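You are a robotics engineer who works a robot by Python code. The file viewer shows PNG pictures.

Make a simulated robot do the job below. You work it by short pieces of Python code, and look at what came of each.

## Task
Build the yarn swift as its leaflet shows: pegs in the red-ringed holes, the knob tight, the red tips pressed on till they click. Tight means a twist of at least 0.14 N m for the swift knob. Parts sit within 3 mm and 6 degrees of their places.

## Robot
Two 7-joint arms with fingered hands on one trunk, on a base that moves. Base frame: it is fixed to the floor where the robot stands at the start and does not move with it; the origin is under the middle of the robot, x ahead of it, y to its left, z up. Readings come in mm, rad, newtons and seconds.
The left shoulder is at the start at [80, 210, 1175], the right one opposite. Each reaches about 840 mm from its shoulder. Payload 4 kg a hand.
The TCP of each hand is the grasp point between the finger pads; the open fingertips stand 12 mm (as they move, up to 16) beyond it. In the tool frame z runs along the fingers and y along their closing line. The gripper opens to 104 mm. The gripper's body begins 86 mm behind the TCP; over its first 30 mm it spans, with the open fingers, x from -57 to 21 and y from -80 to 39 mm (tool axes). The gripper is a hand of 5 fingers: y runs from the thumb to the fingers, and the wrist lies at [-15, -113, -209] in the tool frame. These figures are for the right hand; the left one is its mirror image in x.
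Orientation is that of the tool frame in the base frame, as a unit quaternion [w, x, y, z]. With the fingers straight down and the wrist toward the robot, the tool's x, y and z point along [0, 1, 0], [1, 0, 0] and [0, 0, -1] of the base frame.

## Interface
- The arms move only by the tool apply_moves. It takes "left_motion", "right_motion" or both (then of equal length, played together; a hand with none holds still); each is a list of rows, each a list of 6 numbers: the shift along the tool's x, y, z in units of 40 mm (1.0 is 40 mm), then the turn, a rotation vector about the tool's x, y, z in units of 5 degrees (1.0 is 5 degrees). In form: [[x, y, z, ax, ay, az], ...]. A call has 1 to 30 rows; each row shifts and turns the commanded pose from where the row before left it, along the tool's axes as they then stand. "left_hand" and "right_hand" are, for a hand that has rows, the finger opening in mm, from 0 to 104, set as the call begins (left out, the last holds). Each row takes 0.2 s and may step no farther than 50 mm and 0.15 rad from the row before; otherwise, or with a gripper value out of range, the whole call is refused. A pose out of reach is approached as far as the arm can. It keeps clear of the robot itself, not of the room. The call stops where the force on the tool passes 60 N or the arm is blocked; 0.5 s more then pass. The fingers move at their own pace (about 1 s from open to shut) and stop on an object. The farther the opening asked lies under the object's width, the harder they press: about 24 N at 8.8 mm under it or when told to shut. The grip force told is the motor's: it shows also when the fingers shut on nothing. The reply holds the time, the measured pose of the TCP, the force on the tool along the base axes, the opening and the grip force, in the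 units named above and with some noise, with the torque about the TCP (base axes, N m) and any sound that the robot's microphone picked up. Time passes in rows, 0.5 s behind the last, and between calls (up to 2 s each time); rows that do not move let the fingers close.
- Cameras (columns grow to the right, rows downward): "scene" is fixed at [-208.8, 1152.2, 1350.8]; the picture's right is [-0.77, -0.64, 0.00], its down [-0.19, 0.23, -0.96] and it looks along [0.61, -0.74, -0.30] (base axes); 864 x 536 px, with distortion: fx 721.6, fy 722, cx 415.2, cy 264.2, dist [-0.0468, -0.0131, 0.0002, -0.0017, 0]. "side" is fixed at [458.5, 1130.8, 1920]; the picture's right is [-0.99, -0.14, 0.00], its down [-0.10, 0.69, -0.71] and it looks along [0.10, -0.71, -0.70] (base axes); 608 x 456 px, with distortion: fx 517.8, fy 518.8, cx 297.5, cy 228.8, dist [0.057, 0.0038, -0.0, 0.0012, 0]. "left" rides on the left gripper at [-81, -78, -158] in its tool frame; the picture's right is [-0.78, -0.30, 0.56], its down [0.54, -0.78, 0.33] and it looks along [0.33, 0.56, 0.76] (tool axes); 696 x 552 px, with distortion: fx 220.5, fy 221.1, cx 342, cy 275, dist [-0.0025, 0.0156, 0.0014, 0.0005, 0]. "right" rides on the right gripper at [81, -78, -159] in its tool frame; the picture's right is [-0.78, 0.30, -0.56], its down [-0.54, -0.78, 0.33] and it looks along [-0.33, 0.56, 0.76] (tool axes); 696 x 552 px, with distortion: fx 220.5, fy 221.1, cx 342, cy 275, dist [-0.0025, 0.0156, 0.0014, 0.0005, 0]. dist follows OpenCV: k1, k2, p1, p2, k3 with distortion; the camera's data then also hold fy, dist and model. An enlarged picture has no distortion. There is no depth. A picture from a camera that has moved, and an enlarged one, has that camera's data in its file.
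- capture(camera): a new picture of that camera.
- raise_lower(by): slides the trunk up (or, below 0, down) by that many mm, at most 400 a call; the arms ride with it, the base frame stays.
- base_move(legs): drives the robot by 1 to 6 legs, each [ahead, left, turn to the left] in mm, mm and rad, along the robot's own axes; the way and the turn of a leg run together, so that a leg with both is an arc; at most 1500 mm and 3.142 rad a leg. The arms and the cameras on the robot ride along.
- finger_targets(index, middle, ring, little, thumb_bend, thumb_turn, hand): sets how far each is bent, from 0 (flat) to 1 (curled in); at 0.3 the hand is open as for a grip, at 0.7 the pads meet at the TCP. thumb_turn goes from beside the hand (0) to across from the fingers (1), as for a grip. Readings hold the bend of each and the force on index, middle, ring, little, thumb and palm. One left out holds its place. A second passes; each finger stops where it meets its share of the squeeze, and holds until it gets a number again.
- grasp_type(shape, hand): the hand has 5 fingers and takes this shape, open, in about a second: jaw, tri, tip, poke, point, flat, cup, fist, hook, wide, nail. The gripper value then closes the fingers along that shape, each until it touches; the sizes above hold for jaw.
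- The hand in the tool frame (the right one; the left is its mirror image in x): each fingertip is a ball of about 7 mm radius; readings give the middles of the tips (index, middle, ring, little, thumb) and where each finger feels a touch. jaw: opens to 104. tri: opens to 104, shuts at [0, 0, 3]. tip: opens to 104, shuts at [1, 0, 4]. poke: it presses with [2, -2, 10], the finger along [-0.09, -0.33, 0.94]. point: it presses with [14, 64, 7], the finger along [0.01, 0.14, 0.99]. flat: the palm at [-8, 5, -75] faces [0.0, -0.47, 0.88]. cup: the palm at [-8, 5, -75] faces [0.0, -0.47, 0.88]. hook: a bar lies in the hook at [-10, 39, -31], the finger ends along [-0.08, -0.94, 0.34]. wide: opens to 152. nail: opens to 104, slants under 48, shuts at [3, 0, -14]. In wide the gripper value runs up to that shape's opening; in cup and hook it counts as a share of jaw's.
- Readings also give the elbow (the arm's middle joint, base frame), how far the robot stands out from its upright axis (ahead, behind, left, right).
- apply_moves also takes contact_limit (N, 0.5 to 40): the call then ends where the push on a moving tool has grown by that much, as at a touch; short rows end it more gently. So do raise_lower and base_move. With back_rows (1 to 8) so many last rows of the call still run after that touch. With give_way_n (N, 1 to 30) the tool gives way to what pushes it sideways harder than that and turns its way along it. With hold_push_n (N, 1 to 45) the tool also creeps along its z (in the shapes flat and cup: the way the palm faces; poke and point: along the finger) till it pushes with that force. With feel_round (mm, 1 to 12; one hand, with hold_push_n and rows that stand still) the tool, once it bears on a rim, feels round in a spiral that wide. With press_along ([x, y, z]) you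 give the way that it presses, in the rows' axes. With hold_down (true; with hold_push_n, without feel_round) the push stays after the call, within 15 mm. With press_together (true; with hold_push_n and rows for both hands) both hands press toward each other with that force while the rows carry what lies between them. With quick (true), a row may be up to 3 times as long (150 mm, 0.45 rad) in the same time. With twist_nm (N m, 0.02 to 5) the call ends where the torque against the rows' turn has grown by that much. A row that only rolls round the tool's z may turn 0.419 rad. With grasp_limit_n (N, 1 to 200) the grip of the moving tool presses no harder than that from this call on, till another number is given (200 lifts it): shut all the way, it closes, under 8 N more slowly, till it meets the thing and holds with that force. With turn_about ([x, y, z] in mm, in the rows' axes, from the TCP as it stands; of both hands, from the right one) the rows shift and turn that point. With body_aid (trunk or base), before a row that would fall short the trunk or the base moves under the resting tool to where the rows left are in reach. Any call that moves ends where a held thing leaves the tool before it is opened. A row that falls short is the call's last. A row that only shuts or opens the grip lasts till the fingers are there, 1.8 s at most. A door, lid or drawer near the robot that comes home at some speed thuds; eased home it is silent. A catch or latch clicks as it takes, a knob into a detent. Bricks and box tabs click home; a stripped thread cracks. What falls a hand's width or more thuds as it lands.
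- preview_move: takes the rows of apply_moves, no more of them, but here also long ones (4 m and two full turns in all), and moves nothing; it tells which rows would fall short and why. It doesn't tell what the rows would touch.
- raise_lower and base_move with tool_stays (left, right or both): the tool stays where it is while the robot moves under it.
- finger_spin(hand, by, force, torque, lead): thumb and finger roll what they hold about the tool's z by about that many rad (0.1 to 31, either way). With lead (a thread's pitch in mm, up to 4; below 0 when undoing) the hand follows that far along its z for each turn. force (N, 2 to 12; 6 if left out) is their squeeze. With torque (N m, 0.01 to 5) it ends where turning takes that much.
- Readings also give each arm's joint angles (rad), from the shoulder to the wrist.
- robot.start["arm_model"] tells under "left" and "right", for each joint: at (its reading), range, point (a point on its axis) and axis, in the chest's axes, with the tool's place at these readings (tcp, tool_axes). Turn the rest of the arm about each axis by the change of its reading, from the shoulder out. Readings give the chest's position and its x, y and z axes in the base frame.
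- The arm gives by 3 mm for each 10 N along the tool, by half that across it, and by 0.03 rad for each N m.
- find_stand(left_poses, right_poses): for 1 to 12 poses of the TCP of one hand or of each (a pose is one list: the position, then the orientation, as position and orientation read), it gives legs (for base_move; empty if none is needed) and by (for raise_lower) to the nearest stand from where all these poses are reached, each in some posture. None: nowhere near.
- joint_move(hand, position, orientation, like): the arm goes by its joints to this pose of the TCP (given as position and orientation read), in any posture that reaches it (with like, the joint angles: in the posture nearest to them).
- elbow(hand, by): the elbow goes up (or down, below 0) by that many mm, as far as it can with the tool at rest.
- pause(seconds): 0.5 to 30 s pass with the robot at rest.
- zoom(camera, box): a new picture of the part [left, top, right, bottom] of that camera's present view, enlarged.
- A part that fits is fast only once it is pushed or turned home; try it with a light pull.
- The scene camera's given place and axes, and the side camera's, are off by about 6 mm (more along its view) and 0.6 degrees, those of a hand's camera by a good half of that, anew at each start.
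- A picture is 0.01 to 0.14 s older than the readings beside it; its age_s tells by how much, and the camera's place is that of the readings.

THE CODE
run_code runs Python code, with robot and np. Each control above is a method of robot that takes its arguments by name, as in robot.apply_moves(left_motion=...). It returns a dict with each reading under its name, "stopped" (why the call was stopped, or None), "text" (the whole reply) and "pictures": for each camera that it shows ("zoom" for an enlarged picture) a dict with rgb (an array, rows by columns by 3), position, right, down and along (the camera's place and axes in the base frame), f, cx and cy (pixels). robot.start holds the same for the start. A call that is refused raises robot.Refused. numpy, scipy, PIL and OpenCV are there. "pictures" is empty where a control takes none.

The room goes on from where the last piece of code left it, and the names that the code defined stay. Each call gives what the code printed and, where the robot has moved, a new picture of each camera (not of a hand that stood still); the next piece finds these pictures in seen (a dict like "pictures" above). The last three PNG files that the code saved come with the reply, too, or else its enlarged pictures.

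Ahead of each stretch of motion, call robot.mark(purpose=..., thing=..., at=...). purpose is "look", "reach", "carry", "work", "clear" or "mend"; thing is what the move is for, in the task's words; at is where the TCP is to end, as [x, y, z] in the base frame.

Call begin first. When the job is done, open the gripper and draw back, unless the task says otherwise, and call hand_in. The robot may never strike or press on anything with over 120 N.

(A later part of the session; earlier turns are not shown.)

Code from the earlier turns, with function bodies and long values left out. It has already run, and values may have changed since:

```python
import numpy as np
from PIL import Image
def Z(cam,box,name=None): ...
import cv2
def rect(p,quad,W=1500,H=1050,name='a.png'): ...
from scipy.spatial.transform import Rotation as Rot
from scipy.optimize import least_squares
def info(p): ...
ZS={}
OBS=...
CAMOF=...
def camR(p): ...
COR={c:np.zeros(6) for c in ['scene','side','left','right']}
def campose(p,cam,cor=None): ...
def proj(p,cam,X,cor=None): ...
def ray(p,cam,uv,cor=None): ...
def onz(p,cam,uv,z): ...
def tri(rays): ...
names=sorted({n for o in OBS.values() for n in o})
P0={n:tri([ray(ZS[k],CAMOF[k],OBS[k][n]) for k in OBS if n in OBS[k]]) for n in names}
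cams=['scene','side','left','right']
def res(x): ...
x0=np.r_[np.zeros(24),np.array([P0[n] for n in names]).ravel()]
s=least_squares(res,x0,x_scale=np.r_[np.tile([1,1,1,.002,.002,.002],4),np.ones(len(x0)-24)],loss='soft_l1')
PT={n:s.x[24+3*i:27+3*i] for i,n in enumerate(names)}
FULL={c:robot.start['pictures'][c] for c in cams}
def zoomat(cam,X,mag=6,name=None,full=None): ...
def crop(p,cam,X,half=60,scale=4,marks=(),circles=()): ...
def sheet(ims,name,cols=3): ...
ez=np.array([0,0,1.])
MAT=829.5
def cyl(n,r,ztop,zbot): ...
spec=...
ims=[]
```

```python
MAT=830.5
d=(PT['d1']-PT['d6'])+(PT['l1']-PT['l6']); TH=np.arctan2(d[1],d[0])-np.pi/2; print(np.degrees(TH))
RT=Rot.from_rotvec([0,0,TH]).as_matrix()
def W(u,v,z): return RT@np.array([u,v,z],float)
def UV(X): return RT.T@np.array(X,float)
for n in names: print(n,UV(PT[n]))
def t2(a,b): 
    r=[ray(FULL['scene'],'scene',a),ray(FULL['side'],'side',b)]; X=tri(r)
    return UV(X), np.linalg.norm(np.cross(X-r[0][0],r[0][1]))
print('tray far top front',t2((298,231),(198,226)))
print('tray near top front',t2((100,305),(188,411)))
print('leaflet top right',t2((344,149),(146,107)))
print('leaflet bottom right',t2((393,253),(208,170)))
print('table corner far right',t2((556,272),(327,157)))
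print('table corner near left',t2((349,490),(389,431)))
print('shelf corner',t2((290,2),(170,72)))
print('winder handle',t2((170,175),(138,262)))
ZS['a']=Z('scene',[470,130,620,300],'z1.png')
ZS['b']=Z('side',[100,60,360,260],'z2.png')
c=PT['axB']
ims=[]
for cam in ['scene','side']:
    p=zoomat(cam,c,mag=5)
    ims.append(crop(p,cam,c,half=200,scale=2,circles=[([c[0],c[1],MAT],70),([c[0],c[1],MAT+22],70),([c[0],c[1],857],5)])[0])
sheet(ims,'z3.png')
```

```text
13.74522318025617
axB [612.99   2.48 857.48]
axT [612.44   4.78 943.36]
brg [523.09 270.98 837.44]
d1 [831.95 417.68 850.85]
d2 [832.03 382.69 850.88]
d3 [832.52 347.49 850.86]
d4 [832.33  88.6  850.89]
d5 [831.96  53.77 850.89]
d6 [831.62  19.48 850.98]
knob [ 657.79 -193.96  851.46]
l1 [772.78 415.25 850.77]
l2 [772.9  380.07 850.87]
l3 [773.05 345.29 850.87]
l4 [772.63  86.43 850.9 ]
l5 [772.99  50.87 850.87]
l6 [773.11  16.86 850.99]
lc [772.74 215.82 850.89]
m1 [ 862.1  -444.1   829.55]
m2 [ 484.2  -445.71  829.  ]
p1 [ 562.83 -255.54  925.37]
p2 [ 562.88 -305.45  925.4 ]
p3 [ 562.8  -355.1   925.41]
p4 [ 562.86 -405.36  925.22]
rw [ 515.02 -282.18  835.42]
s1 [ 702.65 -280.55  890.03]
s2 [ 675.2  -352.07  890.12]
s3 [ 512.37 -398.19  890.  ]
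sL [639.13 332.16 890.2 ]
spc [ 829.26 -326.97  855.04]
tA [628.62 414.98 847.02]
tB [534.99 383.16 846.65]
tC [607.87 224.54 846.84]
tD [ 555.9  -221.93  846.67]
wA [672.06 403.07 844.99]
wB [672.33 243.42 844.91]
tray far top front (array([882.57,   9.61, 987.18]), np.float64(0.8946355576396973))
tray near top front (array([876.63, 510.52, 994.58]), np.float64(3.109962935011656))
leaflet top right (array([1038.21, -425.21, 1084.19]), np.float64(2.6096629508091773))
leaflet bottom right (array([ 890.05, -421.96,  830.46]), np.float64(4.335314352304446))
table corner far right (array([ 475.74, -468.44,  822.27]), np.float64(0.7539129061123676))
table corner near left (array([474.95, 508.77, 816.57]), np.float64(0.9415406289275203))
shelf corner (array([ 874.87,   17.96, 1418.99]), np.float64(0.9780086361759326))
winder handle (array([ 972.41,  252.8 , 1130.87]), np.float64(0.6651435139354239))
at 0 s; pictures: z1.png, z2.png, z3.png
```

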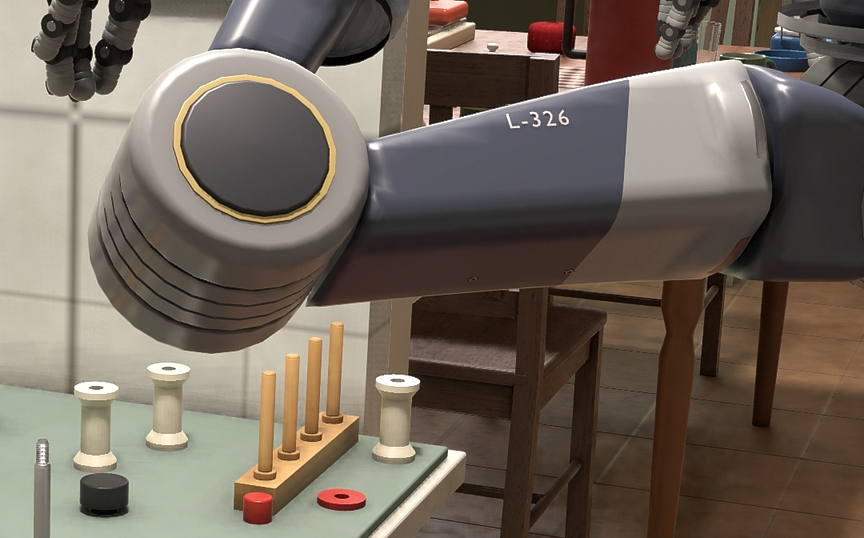

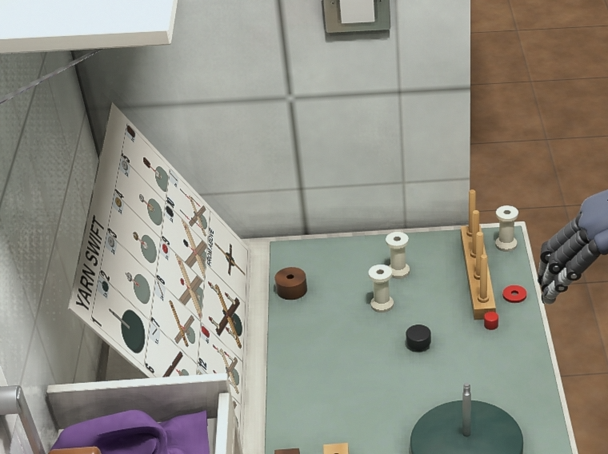

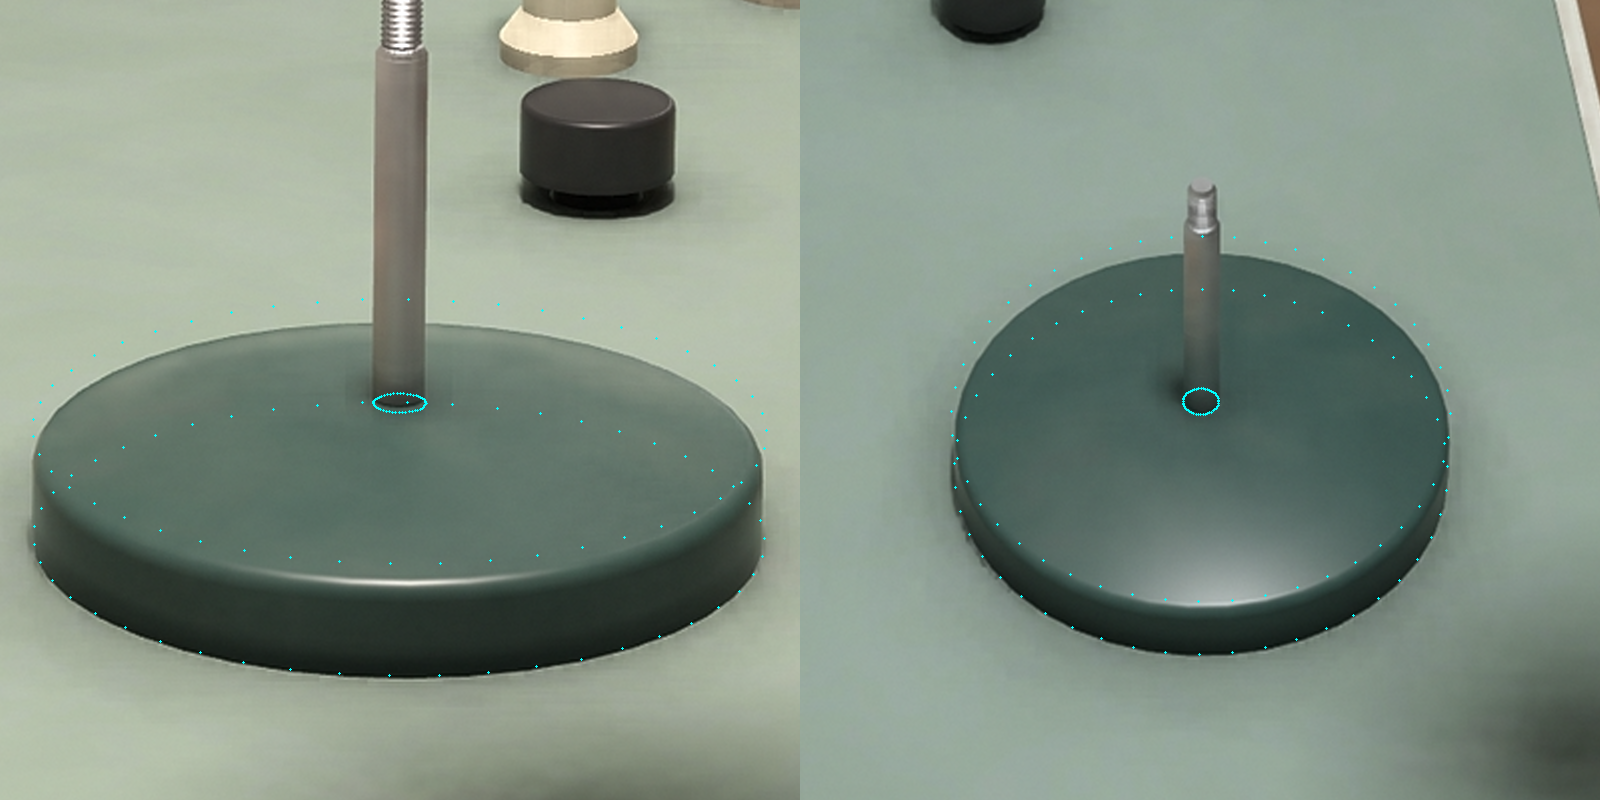

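```python
def onv(p,cam,uv,v):
    o,d=ray(p,cam,uv); o=UV(o); d=UV(d); return o+d*(v-o[1])/d[1]
for v in(-470,-480,-490):
    print('wall end',v,onv(ZS['b'],'side',(470,150),v),onv(ZS['a'],'scene',(368,380),v), onv(ZS['r1'],'right',(628,230),v))
AM=robot.start['arm_model']
def fk(hand,q):
    m=AM[hand]; T=np.eye(4); pts=[]
    for i in range(7):
        a=np.array(m['axis'][i]);a=a/np.linalg.norm(a); p=np.array(m['point'][i])
        pts.append((T@np.r_[p,1])[:3])
        R=Rot.from_rotvec(a*(q[i]-m['at'][i])).as_matrix(); A=np.eye(4);A[:3,:3]=R;A[:3,3]=p-R@p; T=T@A
    return (T@np.r_[m['tcp'],1])[:3], T[:3,:3]@np.array(m['tool_axes']).T, np.array(pts)
def Rdown(yaw_deg):  # fingers down; yaw relative to the bench's depth direction
    return Rot.from_rotvec([0,0,TH+np.radians(yaw_deg)]).as_matrix()@np.array([[0,1,0],[1,0,0],[0,0,-1.]]).T
def ik(hand,X,R,stand,q0=None,w=0.02):
    u0,v0,h,zc=stand
    Rc=Rot.from_rotvec([0,0,TH+np.radians(h)]).as_matrix(); oc=W(u0,v0,zc)
    Xc=Rc.T@(X-oc); Rr=Rc.T@R
    rg=np.array(AM[hand]['range']); mid=rg.mean(1); hw=(rg[:,1]-rg[:,0])/2
    if q0 is None: q0=np.array([0.9,1.3,-0.7,1.5,1.3,-1.3,0.5])
    def f(q):
        p,Rq,_=fk(hand,q); return np.r_[(p-Xc)/10,Rot.from_matrix(Rr.T@Rq).as_rotvec()*20,w*(q-q0),0.1*((q-mid)/hw)**5]
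    s=least_squares(f,np.clip(q0,rg[:,0]+.01,rg[:,1]-.01),bounds=(rg[:,0],rg[:,1]))
    p,Rq,pts=fk(hand,s.x)
    return s.x,np.linalg.norm(p-Xc),UV(oc+Rc@pts[3])
tests=[('left',(672,243,845),0),('left',(523,271,835),0),('left',(672,403,845),28),('left',(612,4,955),0),('left',(612,4,865),0),('left',(832,245,845),0),('left',(832,245,900),0),('left',(644,4,960),-90),
('right',(829,-327,847),0),('right',(612,4,965),30),('right',(515,-282,835),0),('right',(658,-194,847),0),('right',(563,-405,900),45),('right',(777,4,990),30),('right',(448,4,990),70),('right',(777,4,1055),30),('right',(448,4,1055),70),('left',(448,4,1055),-70),('left',(612,168,1055),0)]
for stand in [(120,0,0,1174),(130,0,0,1274)]:
    print(stand)
    for h,X,y in tests:
        q,e,el=ik(h,W(*X),Rdown(y),stand); print(h,X,y,q,round(e,1),el.round())
```

```text
wall end -470 [ 559.31 -470.    952.44] [ 556.12 -470.    865.99] [ 645.24 -470.    966.53]
wall end -480 [ 558.25 -480.    945.82] [ 559.1  -480.    863.06] [ 538.91 -480.   1052.1 ]
wall end -490 [ 557.19 -490.    939.21] [ 562.08 -490.    860.12] [ 432.57 -490.   1137.67]
(120, 0, 0, 1174)
left (672, 243, 845) 0 [ 0.98  0.91 -1.39  1.63  0.59 -1.19  0.55] 0.0 [312. 417. 988.]
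left (523, 271, 835) 0 [ 0.9  -0.01 -0.56  2.11  0.2  -1.49 -0.3 ] 0.0 [177. 201. 874.]
left (672, 403, 845) 28 [ 1.13  0.91 -1.26  1.48  0.47 -1.25  0.69] 0.0 [280. 430. 985.]
left (612, 4, 955) 0 [ 0.3   1.55 -1.6   1.74  0.91 -1.47  1.48] 0.0 [ 478.  319. 1170.]
left (612, 4, 865) 0 [ 0.32  1.22 -1.63  1.68  0.58 -1.44  1.43] 0.0 [ 460.  317. 1073.]
left (832, 245, 845) 0 [ 0.47  1.15 -1.14  0.8   0.8  -0.94  0.3 ] 0.0 [ 431.  349. 1045.]
left (832, 245, 900) 0 [ 0.49  1.24 -1.14  0.87  0.85 -1.05  0.32] 0.0 [ 437.  359. 1070.]
left (644, 4, 960) -90 [ 0.36  1.31 -1.2   1.21  1.66 -1.36 -0.81] 0.0 [ 461.  330. 1091.]
right (829, -327, 847) 0 [ 0.58  1.17 -1.09  0.72  0.92 -0.91  0.06] 0.0 [ 416. -372. 1049.]
right (612, 4, 965) 30 [ 0.44  1.37 -1.41  1.75  0.96 -1.29  0.77] 0.0 [ 455. -352. 1113.]
right (515, -282, 835) 0 [ 0.91 -0.03 -0.49  2.12  0.23 -1.5  -0.36] 0.0 [ 175. -195.  875.]
right (658, -194, 847) 0 [ 0.91  0.93 -1.45  1.7   0.52 -1.25  0.73] 0.0 [ 329. -409.  993.]
right (563, -405, 900) 45 [ 1.45  1.02 -1.17  1.48  1.48 -1.47 -0.91] 0.0 [ 211. -462. 1012.]
right (777, 4, 990) 30 [ 0.16  1.4  -1.14  0.98  1.05 -1.19  0.22] 0.0 [ 485. -274. 1117.]
right (448, 4, 990) 70 [ 0.62  1.38 -1.35  2.16  1.35 -1.24  0.29] 0.0 [ 425. -396. 1114.]
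right (777, 4, 1055) 30 [ 0.13  1.53 -1.09  0.94  1.11 -1.29  0.21] 0.0 [ 492. -267. 1154.]
right (448, 4, 1055) 70 [ 0.58  1.54 -1.15  2.1   1.56 -1.33  0.32] 0.0 [ 438. -388. 1157.]
left (448, 4, 1055) -70 [ 0.61  1.54 -1.15  2.11  1.58 -1.33  0.3 ] 0.0 [ 433.  396. 1156.]
left (612, 168, 1055) 0 [ 0.86  1.67 -1.29  1.9   1.2  -1.48  1.04] 0.0 [ 378.  450. 1198.]
(130, 0, 0, 1274)
left (672, 243, 845) 0 [ 1.01  0.58 -1.33  1.48  0.35 -1.01  0.36] 0.0 [ 277.  358. 1021.]
left (523, 271, 835) 0 [ 0.76 -0.21 -0.33  1.9   0.22 -1.12 -0.49] 0.0 [144. 159. 985.]
left (672, 403, 845) 28 [ 1.08  0.59 -1.08  1.34  0.21 -1.05  0.51] 0.0 [ 266.  358. 1019.]
left (612, 4, 955) 0 [ 0.32  1.18 -1.65  1.7   0.54 -1.45  1.45] 0.0 [ 465.  318. 1163.]
left (612, 4, 865) 0 [ 0.34  0.68 -1.44  1.54  0.09 -1.35  1.16] 0.0 [ 377.  292. 1039.]
left (832, 245, 845) 0 [ 0.41  1.01 -1.14  0.63  0.76 -0.72  0.26] 0.0 [ 430.  326. 1109.]
left (832, 245, 900) 0 [ 0.47  1.07 -1.15  0.78  0.75 -0.86  0.31] 0.0 [ 431.  345. 1123.]
left (644, 4, 960) -90 [ 0.37  1.08 -1.23  1.2   1.49 -1.26 -0.92] 0.0 [ 444.  323. 1127.]
right (829, -327, 847) 0 [ 0.51  1.04 -1.08  0.53  0.93 -0.69 -0.05] 0.0 [ 420. -348. 1114.]
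right (612, 4, 965) 30 [ 0.48  1.   -1.46  1.73  0.62 -1.23  0.68] 0.0 [ 422. -342. 1111.]
right (515, -282, 835) 0 [ 0.78 -0.22 -0.29  1.91  0.26 -1.14 -0.55] 0.0 [ 144. -154.  986.]
right (658, -194, 847) 0 [ 0.96  0.55 -1.39  1.55  0.24 -1.07  0.51] 0.0 [ 280. -346. 1016.]
right (563, -405, 900) 45 [ 1.41  0.69 -1.02  1.38  1.18 -1.49 -1.15] 0.0 [ 220. -394. 1037.]
right (777, 4, 990) 30 [ 0.18  1.2  -1.19  1.01  0.91 -1.04  0.24] 0.0 [ 476. -277. 1158.]
right (448, 4, 990) 70 [ 0.73  1.01 -1.64  2.15  0.96 -1.18  0.16] 0.0 [ 385. -394. 1117.]
right (777, 4, 1055) 30 [ 0.19  1.33 -1.17  1.05  1.   -1.15  0.26] 0.0 [ 488. -281. 1195.]
right (448, 4, 1055) 70 [ 0.65  1.27 -1.47  2.19  1.2  -1.21  0.29] 0.0 [ 424. -398. 1185.]
left (448, 4, 1055) -70 [ 0.68  1.27 -1.47  2.2   1.22 -1.2   0.27] 0.0 [ 418.  405. 1184.]
left (612, 168, 1055) 0 [ 0.9   1.44 -1.53  1.99  0.89 -1.37  1.12] 0.0 [ 377.  456. 1233.]
at 0 s; pictures: none, as the robot has not moved
```

```python
r=robot.capture(camera='left'); print(r.keys(), r['text'])
for i in range(4):
    p=robot.capture(camera='left')['pictures']['left']; print(p['position'],np.round(p['along'],4).tolist())
from scipy.spatial.transform import Slerp
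def q2R(q): return Rot.from_quat([q[1],q[2],q[3],q[0]]).as_matrix()
def R2q(R): q=Rot.from_matrix(R).as_quat(); return [q[3],q[0],q[1],q[2]]
LAST=dict(robot.start); CMD={}
def meas(h,r=None):
    r=LAST if r is None else r
    return np.array(r[h+'_position'],float),q2R(r[h+'_orientation'])
def sync(h): CMD[h]=meas(h)
sync('left');sync('right')
LOG=[]
def show(r,hands=('left','right'),tips=False):
    if r.get('stopped'): print('STOPPED:',r['stopped'])
    std=set(robot.start.keys())
    for k,v in r.items():
        if k not in std: print('  *',k,':',v)
    for h in hands:
        p,R=meas(h,r); pc,Rc=CMD[h]
        z=RT.T@R[:,2]; y=RT.T@R[:,1]
        print(f"{h} t={r['time_s']} uvz={UV(p)} yaw={np.degrees(np.arctan2(y[1],y[0])):.1f} tilt={np.degrees(z[:2])} err={UV(p-pc)} rerr={np.degrees(RT.T@Rot.from_matrix(R@Rc.T).as_rotvec())}")
        print(f"   F={UV(r[h+'_wrist_force'])} M={np.round(UV(r[h+'_moment']),3).tolist()} gap={r[h+'_finger_gap']} grip={r[h+'_grasp_force']} ff={r[h+'_finger forces']} elbow={UV(r[h+'_elbow']).round()} q={np.array(r[h+'_joint angles'])} chest z={r['chest position'][2]}")
        if tips: print('   tips',r[h+'_fingertips'],'bend',r[h+'_bend'])
def note(r,hands=('left','right'),tips=False,quiet=False):
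    LAST.clear(); LAST.update(r); LOG.append({k:v for k,v in r.items() if k!='pictures'})
    for c,p in r.get('pictures',{}).items(): FULL[c]=p
    if not quiet: show(r,hands,tips)
    return r
def rows_from(p,R,poses):
    rows=[]
    for P,Q in poses:
        rows.append(list(R.T@(P-p)/40)+list(np.degrees(Rot.from_matrix(R.T@Q).as_rotvec())/5)); p,R=P,Q
    return [[float(x) for x in r] for r in rows]
def path(start,wps,step=42.,rstep=0.13,blend=25.,n=None,ease=True,end=0.35):
    """smooth path through waypoints [(p,R)], corners rounded, eased at both ends"""
    pts=[start]+[(np.array(p,float),R) for p,R in wps]
    L=[max(np.linalg.norm(b[0]-a[0]),Rot.from_matrix(a[1].T@b[1]).magnitude()*step/rstep,1e-6) for a,b in zip(pts,pts[1:])]
    S=np.r_[0,np.cumsum(L)]; P=np.array([p for p,_ in pts]); sl=Slerp(S,Rot.from_matrix([R for _,R in pts]))
    tot=S[-1]
    def lin(s): s=np.clip(s,0,tot); return np.stack([np.interp(s,S,P[:,i]) for i in range(3)],-1)
    def pos(s):
        for i in range(1,len(pts)-1):
            b=min(blend,L[i-1]*0.5,L[i]*0.5)
            if b>0 and abs(s-S[i])<b:
                t=(s-S[i]+b)/(2*b); return (1-t)**2*lin(S[i]-b)+2*t*(1-t)*P[i]+t*t*lin(S[i]+b)
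        return lin(s)
    def prof(n):
        w=np.ones(n)
        if ease and n>=3:
            w[0]=0.4; w[-1]=end
            if n>=5: w[1]=0.8; w[-2]=0.75
        return w
    if n is None:
        n=1
        while tot/prof(n).sum()>step: n+=1
    w=prof(n); ss=np.cumsum(w)/w.sum()*tot
    return [(pos(s),sl(min(s,tot)).as_matrix()) for s in ss]
def play(poses,hands=None,grip=None,tips=False,quiet=False,**kw):
    """poses: {hand:[(p,R),...]}"""
    n=max(len(v) for v in poses.values()); a=dict(kw)
    for h,v in poses.items():
        v=list(v)+[v[-1]]*(n-len(v)); a[h+'_motion']=rows_from(*CMD[h],v)
    for h,g in (grip or {}).items(): a[h+'_hand']=float(g)
    r=robot.apply_moves(**a)
    for h,v in poses.items(): CMD[h]=v[-1]
    note(r,tuple(poses),tips,quiet)
    if r['stopped'] or 'hold_push_n' in kw or 'give_way_n' in kw:
        for h in poses: sync(h)
    return r
def go(h,wps,g=None,step=42.,rstep=0.13,blend=25.,n=None,hold=0,ease=True,**kw):
    v=path(CMD[h],wps,step,rstep,blend,n,ease); v=v+[v[-1]]*hold
    return play({h:v},grip=None if g is None else {h:g},**kw)
def go2(wl,wr,gl=None,gr=None,step=42.,rstep=0.13,blend=25.,**kw):
    n=max(len(path(CMD['left'],wl,step,rstep,blend)),len(path(CMD['right'],wr,step,rstep,blend)))
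    g={h:x for h,x in(('left',gl),('right',gr)) if x is not None}
    return play({'left':path(CMD['left'],wl,step,rstep,blend,n),'right':path(CMD['right'],wr,step,rstep,blend,n)},grip=g,**kw)
def prev(h,wps):
    v=path(CMD[h],wps); return robot.preview_move(**{h+'_motion':rows_from(*CMD[h],v)})['text']
def mark(purpose,thing,at): robot.mark(purpose=purpose,thing=thing,at=[round(float(x),1) for x in at])
R0=Rdown(-np.degrees(TH))
print(prev('right',[((400,-310,1050),R0)]))
```

```text
dict_keys(['stopped', 'text', 'taken', 'pictures']) taken
[ 360.   146.  1333.8] [0.5549, 0.3349, -0.7616]
[ 360.   146.  1333.8] [0.5549, 0.3349, -0.7616]
[ 360.   146.  1333.8] [0.5549, 0.3349, -0.7616]
[ 360.   146.  1333.8] [0.5549, 0.3349, -0.7616]
every row is in reach
right fingertips at the last pose, as now bent (base frame): [[457.0, -304.0, 1047.0], [458.0, -321.0, 1046.0], [458.0, -338.0, 1050.0], [456.0, -353.0, 1069.0], [340.0, -310.0, 1048.0]]
at 0 s; pictures: scene, side
```

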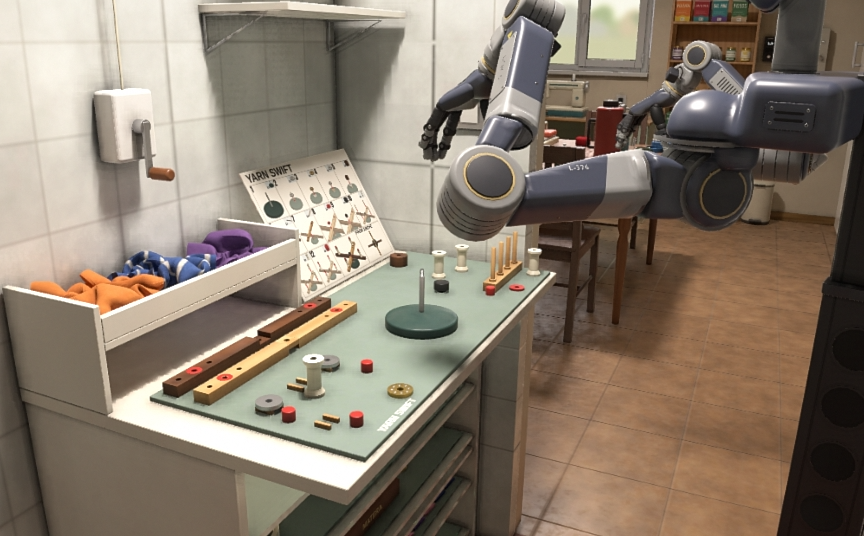

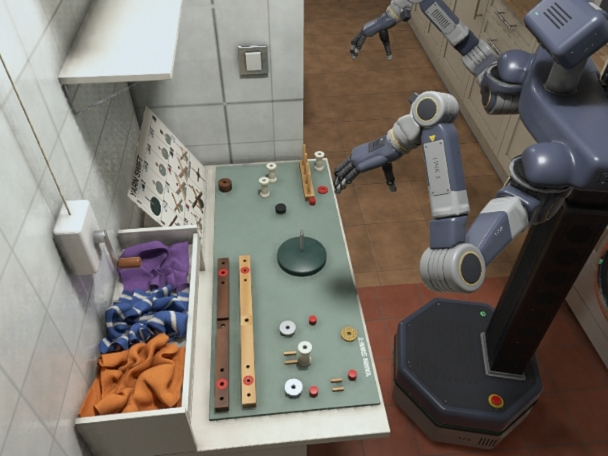

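```python
mark('reach','spacer (right hand in, clear of the wall)',(430,-290,1060))
r=go('right',[((430,-290,1060),R0)])
VIEWS={}
VIEWS['r2']=('right',r['pictures']['right'])
mark('reach','yarn swift parts (stand square to the bench)',W(568,227,1177))
r=robot.base_move(legs=[[128,14,float(TH)]])
sync_before=dict(CMD); note(r,quiet=True); sync('left'); sync('right'); show(r)
print(r['robot x, y, heading'],UV(r['chest position']),r['chest axes'],r['stands out'])
```

```text
* right joints allow a turn about the tool's z of : [0.873, -2.269]
right t=2.9 uvz=[ 346.13 -383.32 1059.3 ] yaw=-13.7 tilt=[0.04 0.16] err=[-2.65  0.54 -0.7 ] rerr=[ 0.16 -0.04  0.  ]
   F=[-0.05  0.63  0.3 ] M=[-0.036, -0.022, 0.01] gap=103.8 grip=0.0 ff=[0.0, 0.1, 0.0, 0.1, 0.0, 0.0] elbow=[  25. -515. 1106.] q=[ 1.28  1.36 -1.    2.08  1.23 -1.66  0.62] chest z=1175.9
Traceback (most recent call last):
  File "code11", line 5, in <module>
    VIEWS['r2']=('right',r['pictures']['right'])
                         ~~~~~~~~~~~~~^^^^^^^^^
KeyError: 'right'
at 3 s; pictures: scene, right, side
```

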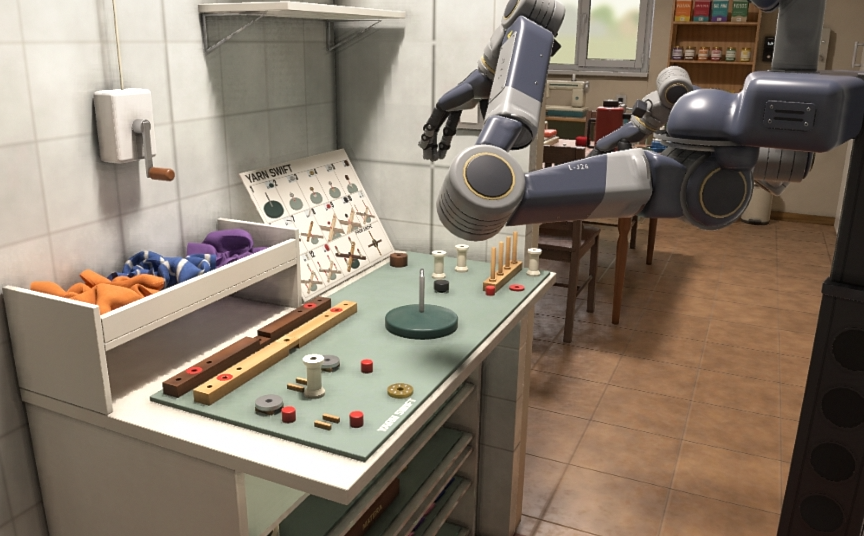

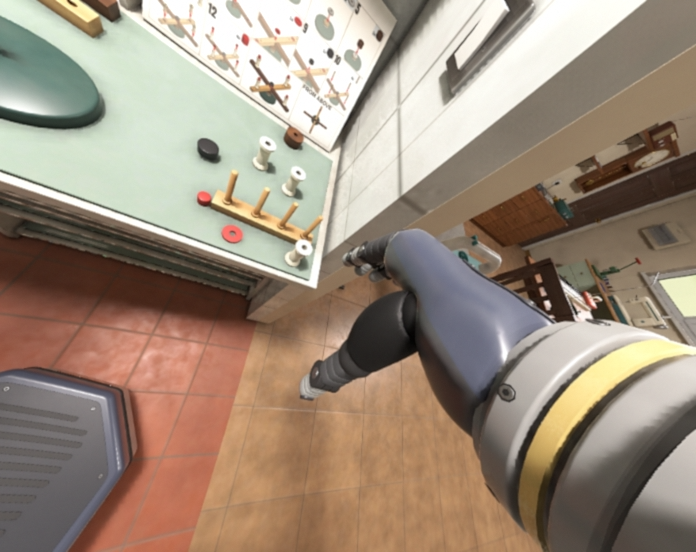

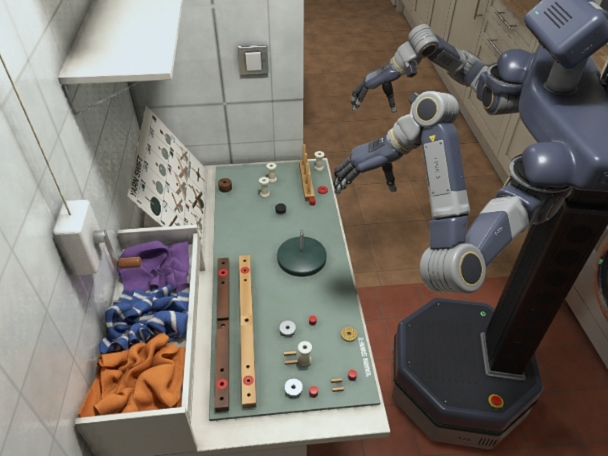

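```python
FULL.update(seen); VIEWS={'r2':('right',seen['right'])}
print(info(seen['right'])); print(LAST['right_position'],LAST['left_position'],LAST['robot x, y, heading'],LAST['chest position'],LAST['chest axes'])
ZS['r2']=Z('right',[180,110,350,280],'z1.png')
mark('reach','yarn swift parts (stand square to the bench)',W(568,227,1177))
r=robot.base_move(legs=[[128,14,float(TH)]])
note(r,quiet=True); sync('left'); sync('right'); show(r)
print(r['robot x, y, heading'],UV(r['chest position']),r['chest axes'],r['stands out'])
```

```text
{'position': array([ 350.7, -209.9, 1218.3]), 'right': array([ 0.3 , -0.78,  0.56]), 'down': array([-0.78, -0.53, -0.33]), 'along': array([ 0.55, -0.34, -0.76]), 'f': 220.5, 'cx': 342.0, 'cy': 275.0, 'fy': 221.1, 'dist': array([-0.  ,  0.02,  0.  ,  0.  ,  0.  ]), 'model': 'radial', 'age_s': 0.04}
[427.3, -290.1, 1059.3] [437.5, 227.2, 1176.9] [3.2, 3.6, -0.001] [2.1, -0.4, 1175.9] [[1.0, 0.0, -0.0021], [0.0, 1.0, 0.0002], [0.0021, -0.0002, 1.0]]
left t=4.8 uvz=[ 565.89  224.68 1175.2 ] yaw=-0.1 tilt=[-0.09 -0.07] err=[0. 0. 0.] rerr=[0. 0. 0.]
   F=[-0.39  0.51 -0.3 ] M=[-0.01, 0.002, -0.04] gap=103.6 grip=0.0 ff=[0.1, 0.0, 0.0, 0.0, 0.0, 0.0] elbow=[ 391.  445. 1176.] q=[ 0.87  1.62 -0.69  1.88  1.32 -2.01  0.8 ] chest z=1176.7
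right t=4.8 uvz=[ 554.74 -292.69 1060.3 ] yaw=-0.1 tilt=[-0.14  0.18] err=[0. 0. 0.] rerr=[0. 0. 0.]
   F=[-0.25  1.09 -0.3 ] M=[-0.01, 0.002, 0.0] gap=103.6 grip=0.0 ff=[0.0, 0.1, 0.2, 0.0, 0.0, 0.1] elbow=[ 273. -495. 1105.] q=[ 1.28  1.36 -1.    2.08  1.23 -1.66  0.62] chest z=1176.7
[126.4, 29.8, 0.241] [ 129.63   -2.47 1176.7 ] [[0.9716, 0.2367, -0.0022], [-0.2367, 0.9716, 0.0002], [0.0022, 0.0003, 1.0]] [514.0, 270.0, 525.0, 568.0]
at 5 s; pictures: scene, right, left, side, z1.png
```

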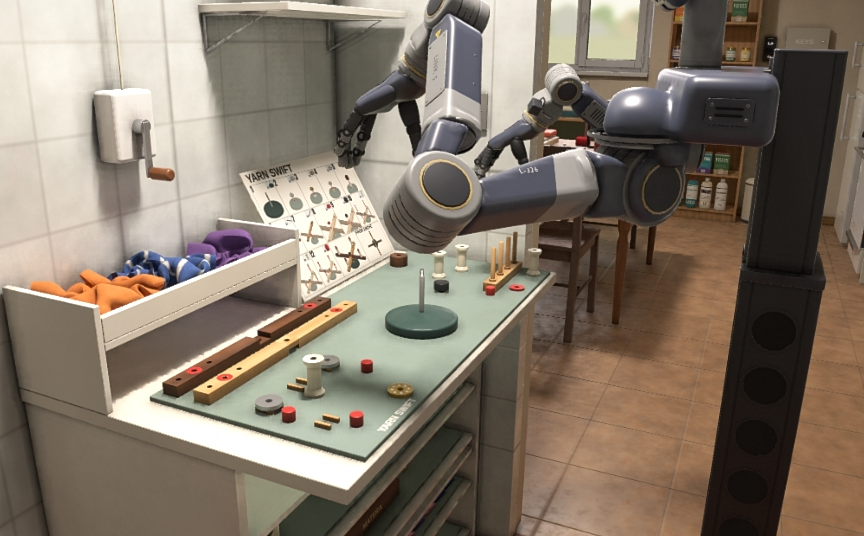

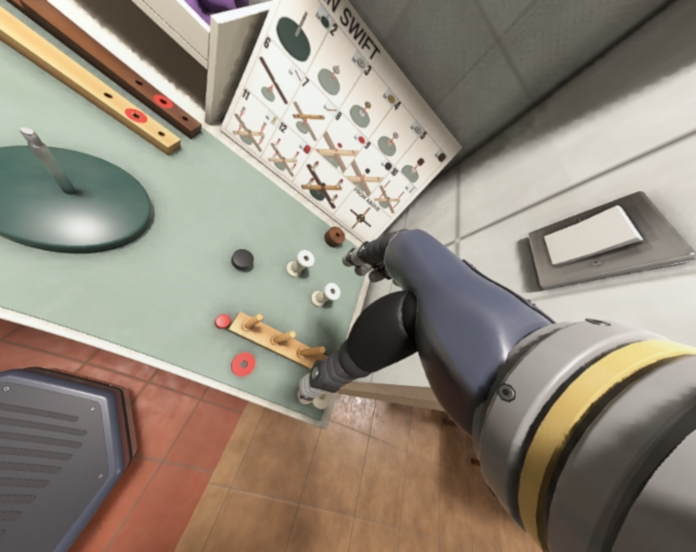

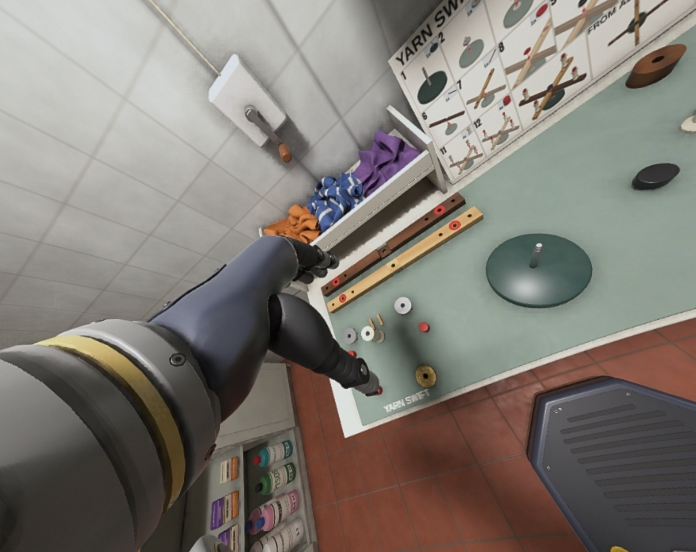

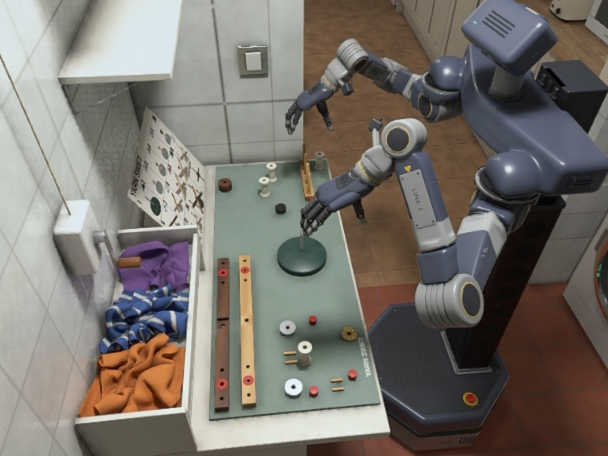

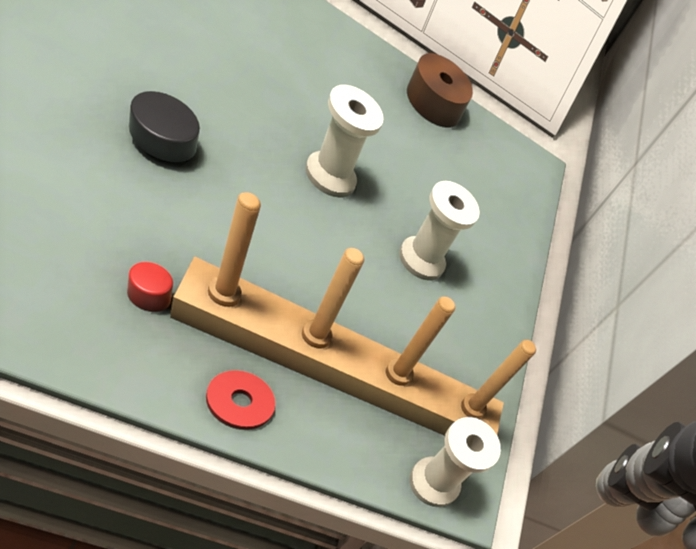

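```python
from scipy.ndimage import map_coordinates, gaussian_filter
from scipy.optimize import minimize
FULL.update(seen)
def topview(p,cam,X,half=30,s=8,Rp=None):
    Rp=RT if Rp is None else Rp
    g=(np.arange(2*half*s)-half*s)/s
    B,A=np.meshgrid(-g,-g)   # image up = +u, image left = +v
    Q=np.array(X)+np.stack([A.ravel(),B.ravel(),0*A.ravel()],1)@Rp.T
    uv=proj(p,cam,Q).astype(np.float32).reshape(len(g),len(g),2)
    return cv2.remap(p['rgb'],uv[...,0],uv[...,1],cv2.INTER_CUBIC)
def fitc(p,cam,X,r,search=3.,dr=0.35,free_r=False,arc=None,Rp=None):
    """fit circle(s) of radius r in the level plane through X; returns centre, score, radius"""
    Rp=RT if Rp is None else Rp
    img=gaussian_filter(np.sqrt(p['rgb'].astype(float)),(0.7,0.7,0))
    th=np.linspace(0,2*np.pi,72,endpoint=False) if arc is None else np.radians(np.linspace(arc[0],arc[1],48))
    D=np.c_[np.cos(th),np.sin(th),0*th]@Rp.T; rs=np.atleast_1d(r)
    def sc(x,dr=dr):
        C=np.array(X)+Rp@[x[0],x[1],0]; tot=0
        for rr in rs:
            rr=rr+(x[2] if len(x)>2 else 0)
            a=proj(p,cam,C+D*(rr-dr)); b=proj(p,cam,C+D*(rr+dr))
            d=np.stack([map_coordinates(img[...,c],[a[:,1],a[:,0]],order=1,mode='nearest')-map_coordinates(img[...,c],[b[:,1],b[:,0]],order=1,mode='nearest') for c in range(3)],1)
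            tot+=np.mean(np.linalg.norm(d,axis=1)**0.7)
        return -tot/len(rs)
    g=np.arange(-search,search+.01,0.5)
    best=min(((sc([a,b],0.5),a,b) for a in g for b in g))
    x0=np.array([best[1],best[2]]+([0.] if free_r else []))
    s=minimize(sc,x0,method='Nelder-Mead',options=dict(xatol=0.01,fatol=1e-4,initial_simplex=np.vstack([x0,x0+0.3*np.eye(len(x0))])))
    return np.array(X)+Rp@[s.x[0],s.x[1],0],-s.fun,rs[0]+(s.x[2] if free_r else 0)
RAD={'wA':[5.4,20],'wB':[5.4,20],'brg':[5.4,20],'rw':[5.4,17],'spc':[5.4],'s1':[5.3,16],'s2':[5.3,16],'s3':[5.3,16],'sL':[5.3,16],'lc':[5.4],'d2':[11],'d5':[11],'l2':[11],'l5':[11],'d1':[4.1],'d3':[4.1],'d4':[4.1],'d6':[4.1],'l1':[4.1],'l3':[4.1],'l4':[4.1],'l6':[4.1]}
# check radii first
for n,rr in [('wA',5.4),('wA',20),('brg',5.4),('rw',5.4),('spc',5.4),('sL',5.3),('lc',5.4),('l2',11),('l2',4.1),('l1',4.1)]:
    p=zoomat('side',PT[n]); C,s_,r_=fitc(p,'side',PT[n],rr,search=1.5,free_r=True); print(n,UV(C-PT[n]),round(s_,2),round(r_,2))
p=Z('left',[320,190,500,400],'z1.png'); ZS['l3']=p
p=Z('right',[200,215,360,400],'z2.png'); ZS['r3']=p
```

```text
wA [ 0.36 -0.03  0.  ] 4.1 5.24
wA [0.35 0.04 0.  ] 3.12 19.98
brg [-0.13  0.02  0.  ] 3.29 5.18
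rw [-1.16  1.5   0.  ] 0.09 5.39
spc [-0.11  0.55  0.  ] 2.65 5.1
sL [-0.04  0.46  0.  ] 3.57 5.35
lc [0.13 0.25 0.  ] 4.13 5.33
l2 [-0.12  0.42  0.  ] 2.48 12.41
l2 [-0.16  0.57  0.  ] 4.9 4.18
l1 [0.07 0.3  0.  ] 4.49 4.32
at 5 s; pictures: z1.png, z2.png
```

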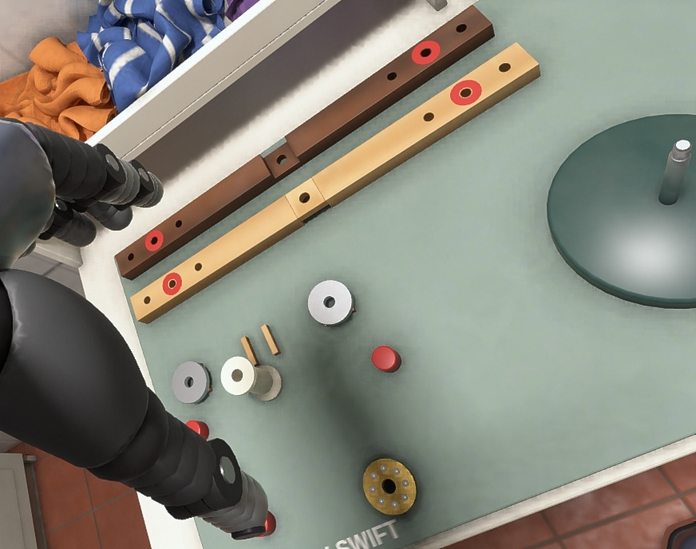

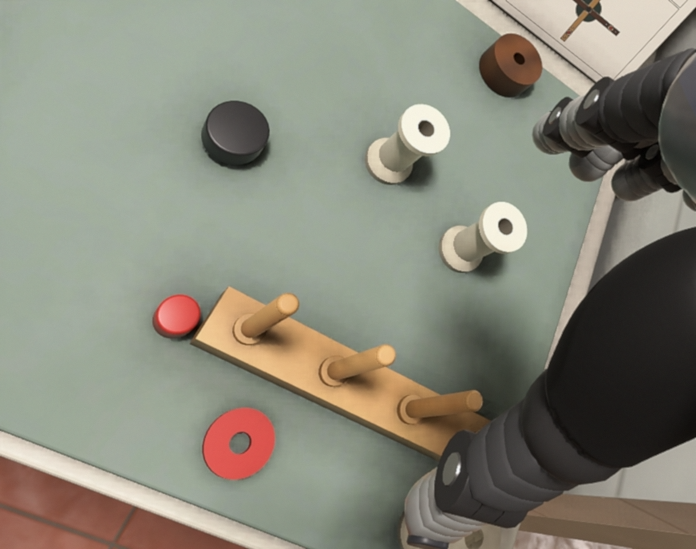

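```python
for k in('d2','d5','l2','l5'): RAD[k]=[4.2,12.3]
for k in('d1','d3','d4','d6','l1','l3','l4','l6'): RAD[k]=[4.25]
for k in('wA','wB','brg'): RAD[k]=[5.3,20]
RAD['rw']=[5.3,17]; RAD['spc']=[5.3]; RAD['lc']=[5.3]
OB=[]  # (view, cam, geom, name, uv, sigma_px)
def addobs(view,cam,p,n,uv=None,search=3.,smm=0.12):
    g=info(p)
    if uv is None:
        C,s_,_=fitc(p,cam,PT[n],RAD[n],search=search)
        if s_<1.0: print('weak',view,n,round(s_,2)); return
        uv=proj(p,cam,C); dist=np.linalg.norm(C-p['position']); sig=max(0.25,smm*p['f']/dist)
    else: sig=1.2
    OB.append((view,cam,g,n,np.array(uv,float),sig))
VID={'sc1':'scene','sc2':'scene','sc3':'scene','si1':'side','si2':'side','si3':'side','l1':'L0','l2':'L0','r1':'R0'}
for k in OBS:
    for n,uv in OBS[k].items():
        if n in RAD: addobs(VID[k],CAMOF[k],ZS[k],n,search=2.)
        else: addobs(VID[k],CAMOF[k],ZS[k],n,uv)
for n in['spc','s1','s2','s3','rw']: addobs('R1','right',ZS['r2'],n,search=5)
for n,uv in dict(knob=(163,119),p1=(248,203),p2=(353,257),p3=(446,304),p4=(527,347),tD=(150,279)).items(): addobs('R1','right',ZS['r2'],n,uv)
for n in['spc','s1','s2','rw']: addobs('R2','right',ZS['r3'],n,search=5)
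for n,uv in dict(knob=(236,128),p1=(288,304),p2=(386,355),p3=(474,401),tD=(179,314)).items(): addobs('R2','right',ZS['r3'],n,uv)
p=Z('right',[0,40,220,215]); ZS['r4']=p
for n in['l4','l5','l6','d4','d5','d6']: addobs('R2','right',p,n,search=5)
for n in['wA','wB','brg','sL','lc','d1','d2','d3','d4','d5','d6','l1','l2','l3','l4','l5','l6']: addobs('L1','left',ZS['l3'],n,search=4)
for n,uv in dict(tC=(384,358),axT=(683,146)).items(): addobs('L1','left',ZS['l3'],n,uv)
LEVEL=[['d1','d2','d3','d4','d5','d6','l1','l2','l3','l4','l5','l6','lc'],['s1','s2','s3','sL'],['tA','tB','tC','tD'],['p1','p2','p3','p4'],['wA','wB']]
VC={}
def bundle(verbose=True,sp=0.35,sr=0.0015):
    nm=sorted({o[3] for o in OB}); vs=sorted({o[0] for o in OB if o[1] in('left','right')})
    groups={}
    for o in OB: groups.setdefault((o[0],o[1],id(o[2]) if False else (o[2]['f'],o[2]['cx'],o[2]['cy'])),[]).append(o)
    G=[(k[0],k[1],v[0][2],[nm.index(o[3]) for o in v],np.array([o[4] for o in v]),np.array([o[5] for o in v])[:,None]) for k,v in groups.items()]
    nv=len(vs)
    def res(x):
        cor={c:x[6*i:6*i+6] for i,c in enumerate(cams)}; V=x[24:24+6*nv].reshape(-1,6); P=x[24+6*nv:].reshape(-1,3); r=[]
        for view,cam,g,idx,uv,sig in G:
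            cc=cor[cam]+(V[vs.index(view)] if view in vs else 0)
            r.append(((proj(g,cam,P[idx],{cam:cc})-uv)/sig).ravel())
        for c in cams:
            s=1 if c in('scene','side') else 0.55
            r.append(cor[c][:3]/(np.array([3.5,3.5,6])*s)); r.append(cor[c][3:]/(np.radians(0.4)*s))
        r.append((V/np.array([sp]*3+[sr]*3)).ravel())
        for L in LEVEL:
            zs=P[[nm.index(n) for n in L],2]; r.append((zs-zs.mean())/0.15)
        a,b=P[nm.index('axT')],P[nm.index('axB')]; r.append((a-b)[:2]/0.8)
        return np.concatenate(r)
    x0=np.r_[np.concatenate([COR[c] for c in cams]),np.zeros(6*nv),np.array([PT[n] for n in nm]).ravel()]
    s=least_squares(res,x0,x_scale=np.r_[np.tile([1,1,1,.002,.002,.002],4+nv),np.ones(3*len(nm))],loss='soft_l1')
    for i,c in enumerate(cams): COR[c]=s.x[6*i:6*i+6]; print(c,COR[c][:3],np.degrees(COR[c][3:]))
    for i,v in enumerate(vs):
        VC[v]=s.x[24+6*i:30+6*i]; print(' ',v,VC[v][:3],np.degrees(VC[v][3:]))
    P=s.x[24+6*nv:].reshape(-1,3)
    try: sd=np.sqrt(np.diag(np.linalg.inv(s.jac.T@s.jac)))[24+6*nv:].reshape(-1,3)
    except Exception: sd=P*0
    for i,n in enumerate(nm):
        if verbose: print(n,UV(P[i]),'moved',UV(P[i]-PT[n]),'sd',sd[i])
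        PT[n]=P[i]
    print('rms',np.sqrt(np.mean(s.fun**2)))
    for view,cam,g,n,uv,sig in OB:
        e=(proj(g,cam,PT[n],{cam:COR[cam]+VC.get(view,0)})-uv)/sig
        if np.abs(e).max()>3: print('  outlier',view,n,e)
bundle()
```

```text
scene [1.98 3.63 0.19] [ 0.15  0.21 -0.28]
side [0.44 3.9  2.29] [ 0.12 -0.13  0.22]
left [-0.72 -0.31 -7.28] [-0.17  0.12  0.24]
right [ 0.79 -0.38  1.36] [-0.28  0.06 -0.27]
  L0 [-0.03 -0.08  0.01] [-0.01 -0.06  0.01]
  L1 [ 0.01  0.07 -0.05] [-0.02  0.1   0.01]
  R0 [-0.11  0.12  0.1 ] [-0.09  0.02 -0.01]
  R1 [ 0.1  -0.07 -0.23] [ 0.04 -0.14 -0.  ]
  R2 [ 0.04 -0.07  0.11] [ 0.    0.08 -0.02]
axB [611.29   4.43 857.9 ] moved [-1.7   1.95  0.42] sd [1.99 1.65 2.67]
axT [611.32   4.6  942.73] moved [-1.13 -0.18 -0.63] sd [1.92 1.53 2.59]
brg [521.89 271.79 837.29] moved [-1.2   0.8  -0.16] sd [1.62 1.42 2.62]
d1 [830.9  418.32 850.23] moved [-1.05  0.64 -0.62] sd [1.96 1.9  2.62]
d2 [830.93 383.38 850.29] moved [-1.1   0.68 -0.59] sd [1.97 1.86 2.62]
d3 [830.98 348.45 850.22] moved [-1.54  0.96 -0.64] sd [1.99 1.83 2.62]
d4 [831.03  89.18 850.27] moved [-1.3   0.58 -0.62] sd [2.14 1.67 2.61]
d5 [831.09  54.26 850.35] moved [-0.87  0.48 -0.54] sd [2.17 1.66 2.62]
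d6 [831.15  19.36 850.27] moved [-0.46 -0.13 -0.71] sd [2.2  1.65 2.61]
knob [ 656.1  -193.23  851.01] moved [-1.69  0.73 -0.45] sd [2.22 1.61 2.66]
l1 [771.64 415.81 850.24] moved [-1.14  0.56 -0.53] sd [1.87 1.82 2.61]
l2 [771.7  380.9  850.26] moved [-1.2   0.83 -0.61] sd [1.88 1.78 2.61]
l3 [771.66 345.94 850.24] moved [-1.39  0.65 -0.63] sd [1.89 1.75 2.61]
l4 [771.86  86.6  850.24] moved [-0.77  0.17 -0.66] sd [2.06 1.59 2.61]
l5 [771.86  51.72 850.32] moved [-1.12  0.85 -0.55] sd [2.08 1.59 2.61]
l6 [771.84  16.81 850.27] moved [-1.27 -0.05 -0.72] sd [2.11 1.58 2.61]
lc [771.78 216.28 850.24] moved [-0.96  0.46 -0.65] sd [1.96 1.65 2.61]
m1 [ 860.69 -443.55  829.22] moved [-1.41  0.55 -0.34] sd [3.03 2.3  2.83]
m2 [ 483.14 -445.87  828.98] moved [-1.06 -0.16 -0.02] sd [2.38 2.02 2.73]
p1 [ 561.52 -255.3   925.22] moved [-1.31  0.23 -0.14] sd [2.11 1.57 2.52]
p2 [ 561.61 -305.15  925.23] moved [-1.27  0.3  -0.18] sd [2.17 1.62 2.52]
p3 [ 561.64 -354.95  925.24] moved [-1.16  0.15 -0.17] sd [2.23 1.67 2.52]
p4 [ 561.65 -404.92  925.23] moved [-1.21  0.44  0.  ] sd [2.31 1.75 2.52]
rw [ 514.15 -282.17  835.08] moved [-0.87  0.01 -0.35] sd [2.09 1.57 2.63]
s1 [ 701.61 -280.1   890.14] moved [-1.04  0.46  0.11] sd [2.32 1.64 2.56]
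s2 [ 674.14 -351.76  890.13] moved [-1.07  0.31  0.01] sd [2.36 1.69 2.56]
s3 [ 511.45 -398.17  890.13] moved [-0.92  0.02  0.13] sd [2.21 1.68 2.55]
sL [637.95 333.42 890.21] moved [-1.18  1.26  0.01] sd [1.71 1.57 2.55]
spc [ 827.98 -326.06  854.75] moved [-1.28  0.91 -0.3 ] sd [2.58 1.78 2.62]
tA [627.53 415.48 846.53] moved [-1.09  0.5  -0.49] sd [1.78 1.7  2.63]
tB [533.81 383.83 846.5 ] moved [-1.18  0.68 -0.15] sd [1.65 1.58 2.63]
tC [606.6  225.14 846.51] moved [-1.28  0.6  -0.33] sd [1.79 1.55 2.63]
tD [ 554.46 -222.05  846.49] moved [-1.44 -0.12 -0.18] sd [2.1  1.56 2.63]
wA [671.22 403.45 844.37] moved [-0.84  0.38 -0.61] sd [1.74 1.68 2.61]
wB [671.35 243.82 844.37] moved [-0.98  0.4  -0.54] sd [1.8  1.55 2.61]
rms 0.4930245613652965
at 5 s; pictures: 059_zoom.png
```

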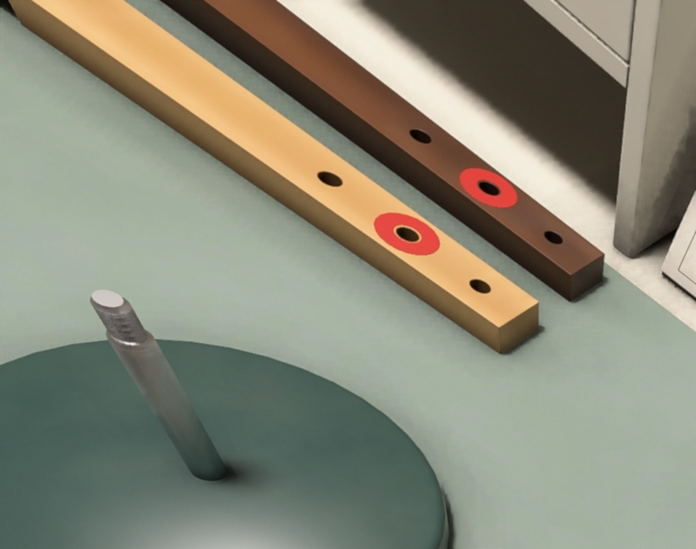

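```python
MAT=830.3
mark('reach','grey washer',PT['wB']+[0,0,45])
r=note(robot.grasp_type(shape='tri',hand='left'),('left',),tips=True)
r=go('left',[(PT['wB']+[0,0,110],Rdown(0)),(PT['wB']+[0,0,45],Rdown(0))],g=56,blend=50,tips=True)
```

```text
left t=5.7 uvz=[ 566.11  224.73 1175.2 ] yaw=-0.1 tilt=[-0.07  0.09] err=[0.22 0.05 0.  ] rerr=[ 0.16 -0.02 -0.  ]
   F=[-0.18  1.38  1.  ] M=[-0.017, 0.014, -0.02] gap=102.0 grip=0.1 ff=[0.1, 0.1, 0.0, 0.1, 0.1, 0.0] elbow=[ 394.  446. 1176.] q=[ 0.87  1.62 -0.69  1.88  1.31 -2.01  0.8 ] chest z=1176.7
   tips [[-9.0, 57.3, 2.9], [9.0, 59.0, 4.6], [25.3, -6.8, -50.2], [37.1, -8.5, -55.1], [-0.2, -59.7, 1.7]] bend [0.31, 0.3, 0.92, 0.92, 0.3, 0.97]
  * left joints allow a turn about the tool's z of : [3.142, -2.618]
left t=9.0 uvz=[670.44 246.36 889.9 ] yaw=-0.1 tilt=[-0.09 -0.07] err=[-0.92  2.54  0.53] rerr=[-0.07  0.09 -0.1 ]
   F=[ 0.12  0.07 -0.4 ] M=[0.024, 0.015, 0.04] gap=55.5 grip=0.0 ff=[0.0, 0.0, 0.0, 0.1, 0.1, 0.0] elbow=[ 326.  448. 1036.] q=[ 1.03  1.09 -1.44  1.73  0.73 -1.23  0.65] chest z=1176.5
   tips [[-9.4, 34.6, 3.5], [9.1, 35.2, 3.6], [24.8, -7.1, -54.5], [36.3, -8.2, -61.0], [-0.8, -36.3, 3.4]] bend [0.49, 0.49, 0.95, 0.96, 0.49, 1.0]
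at 9 s; pictures: scene, left, side
```

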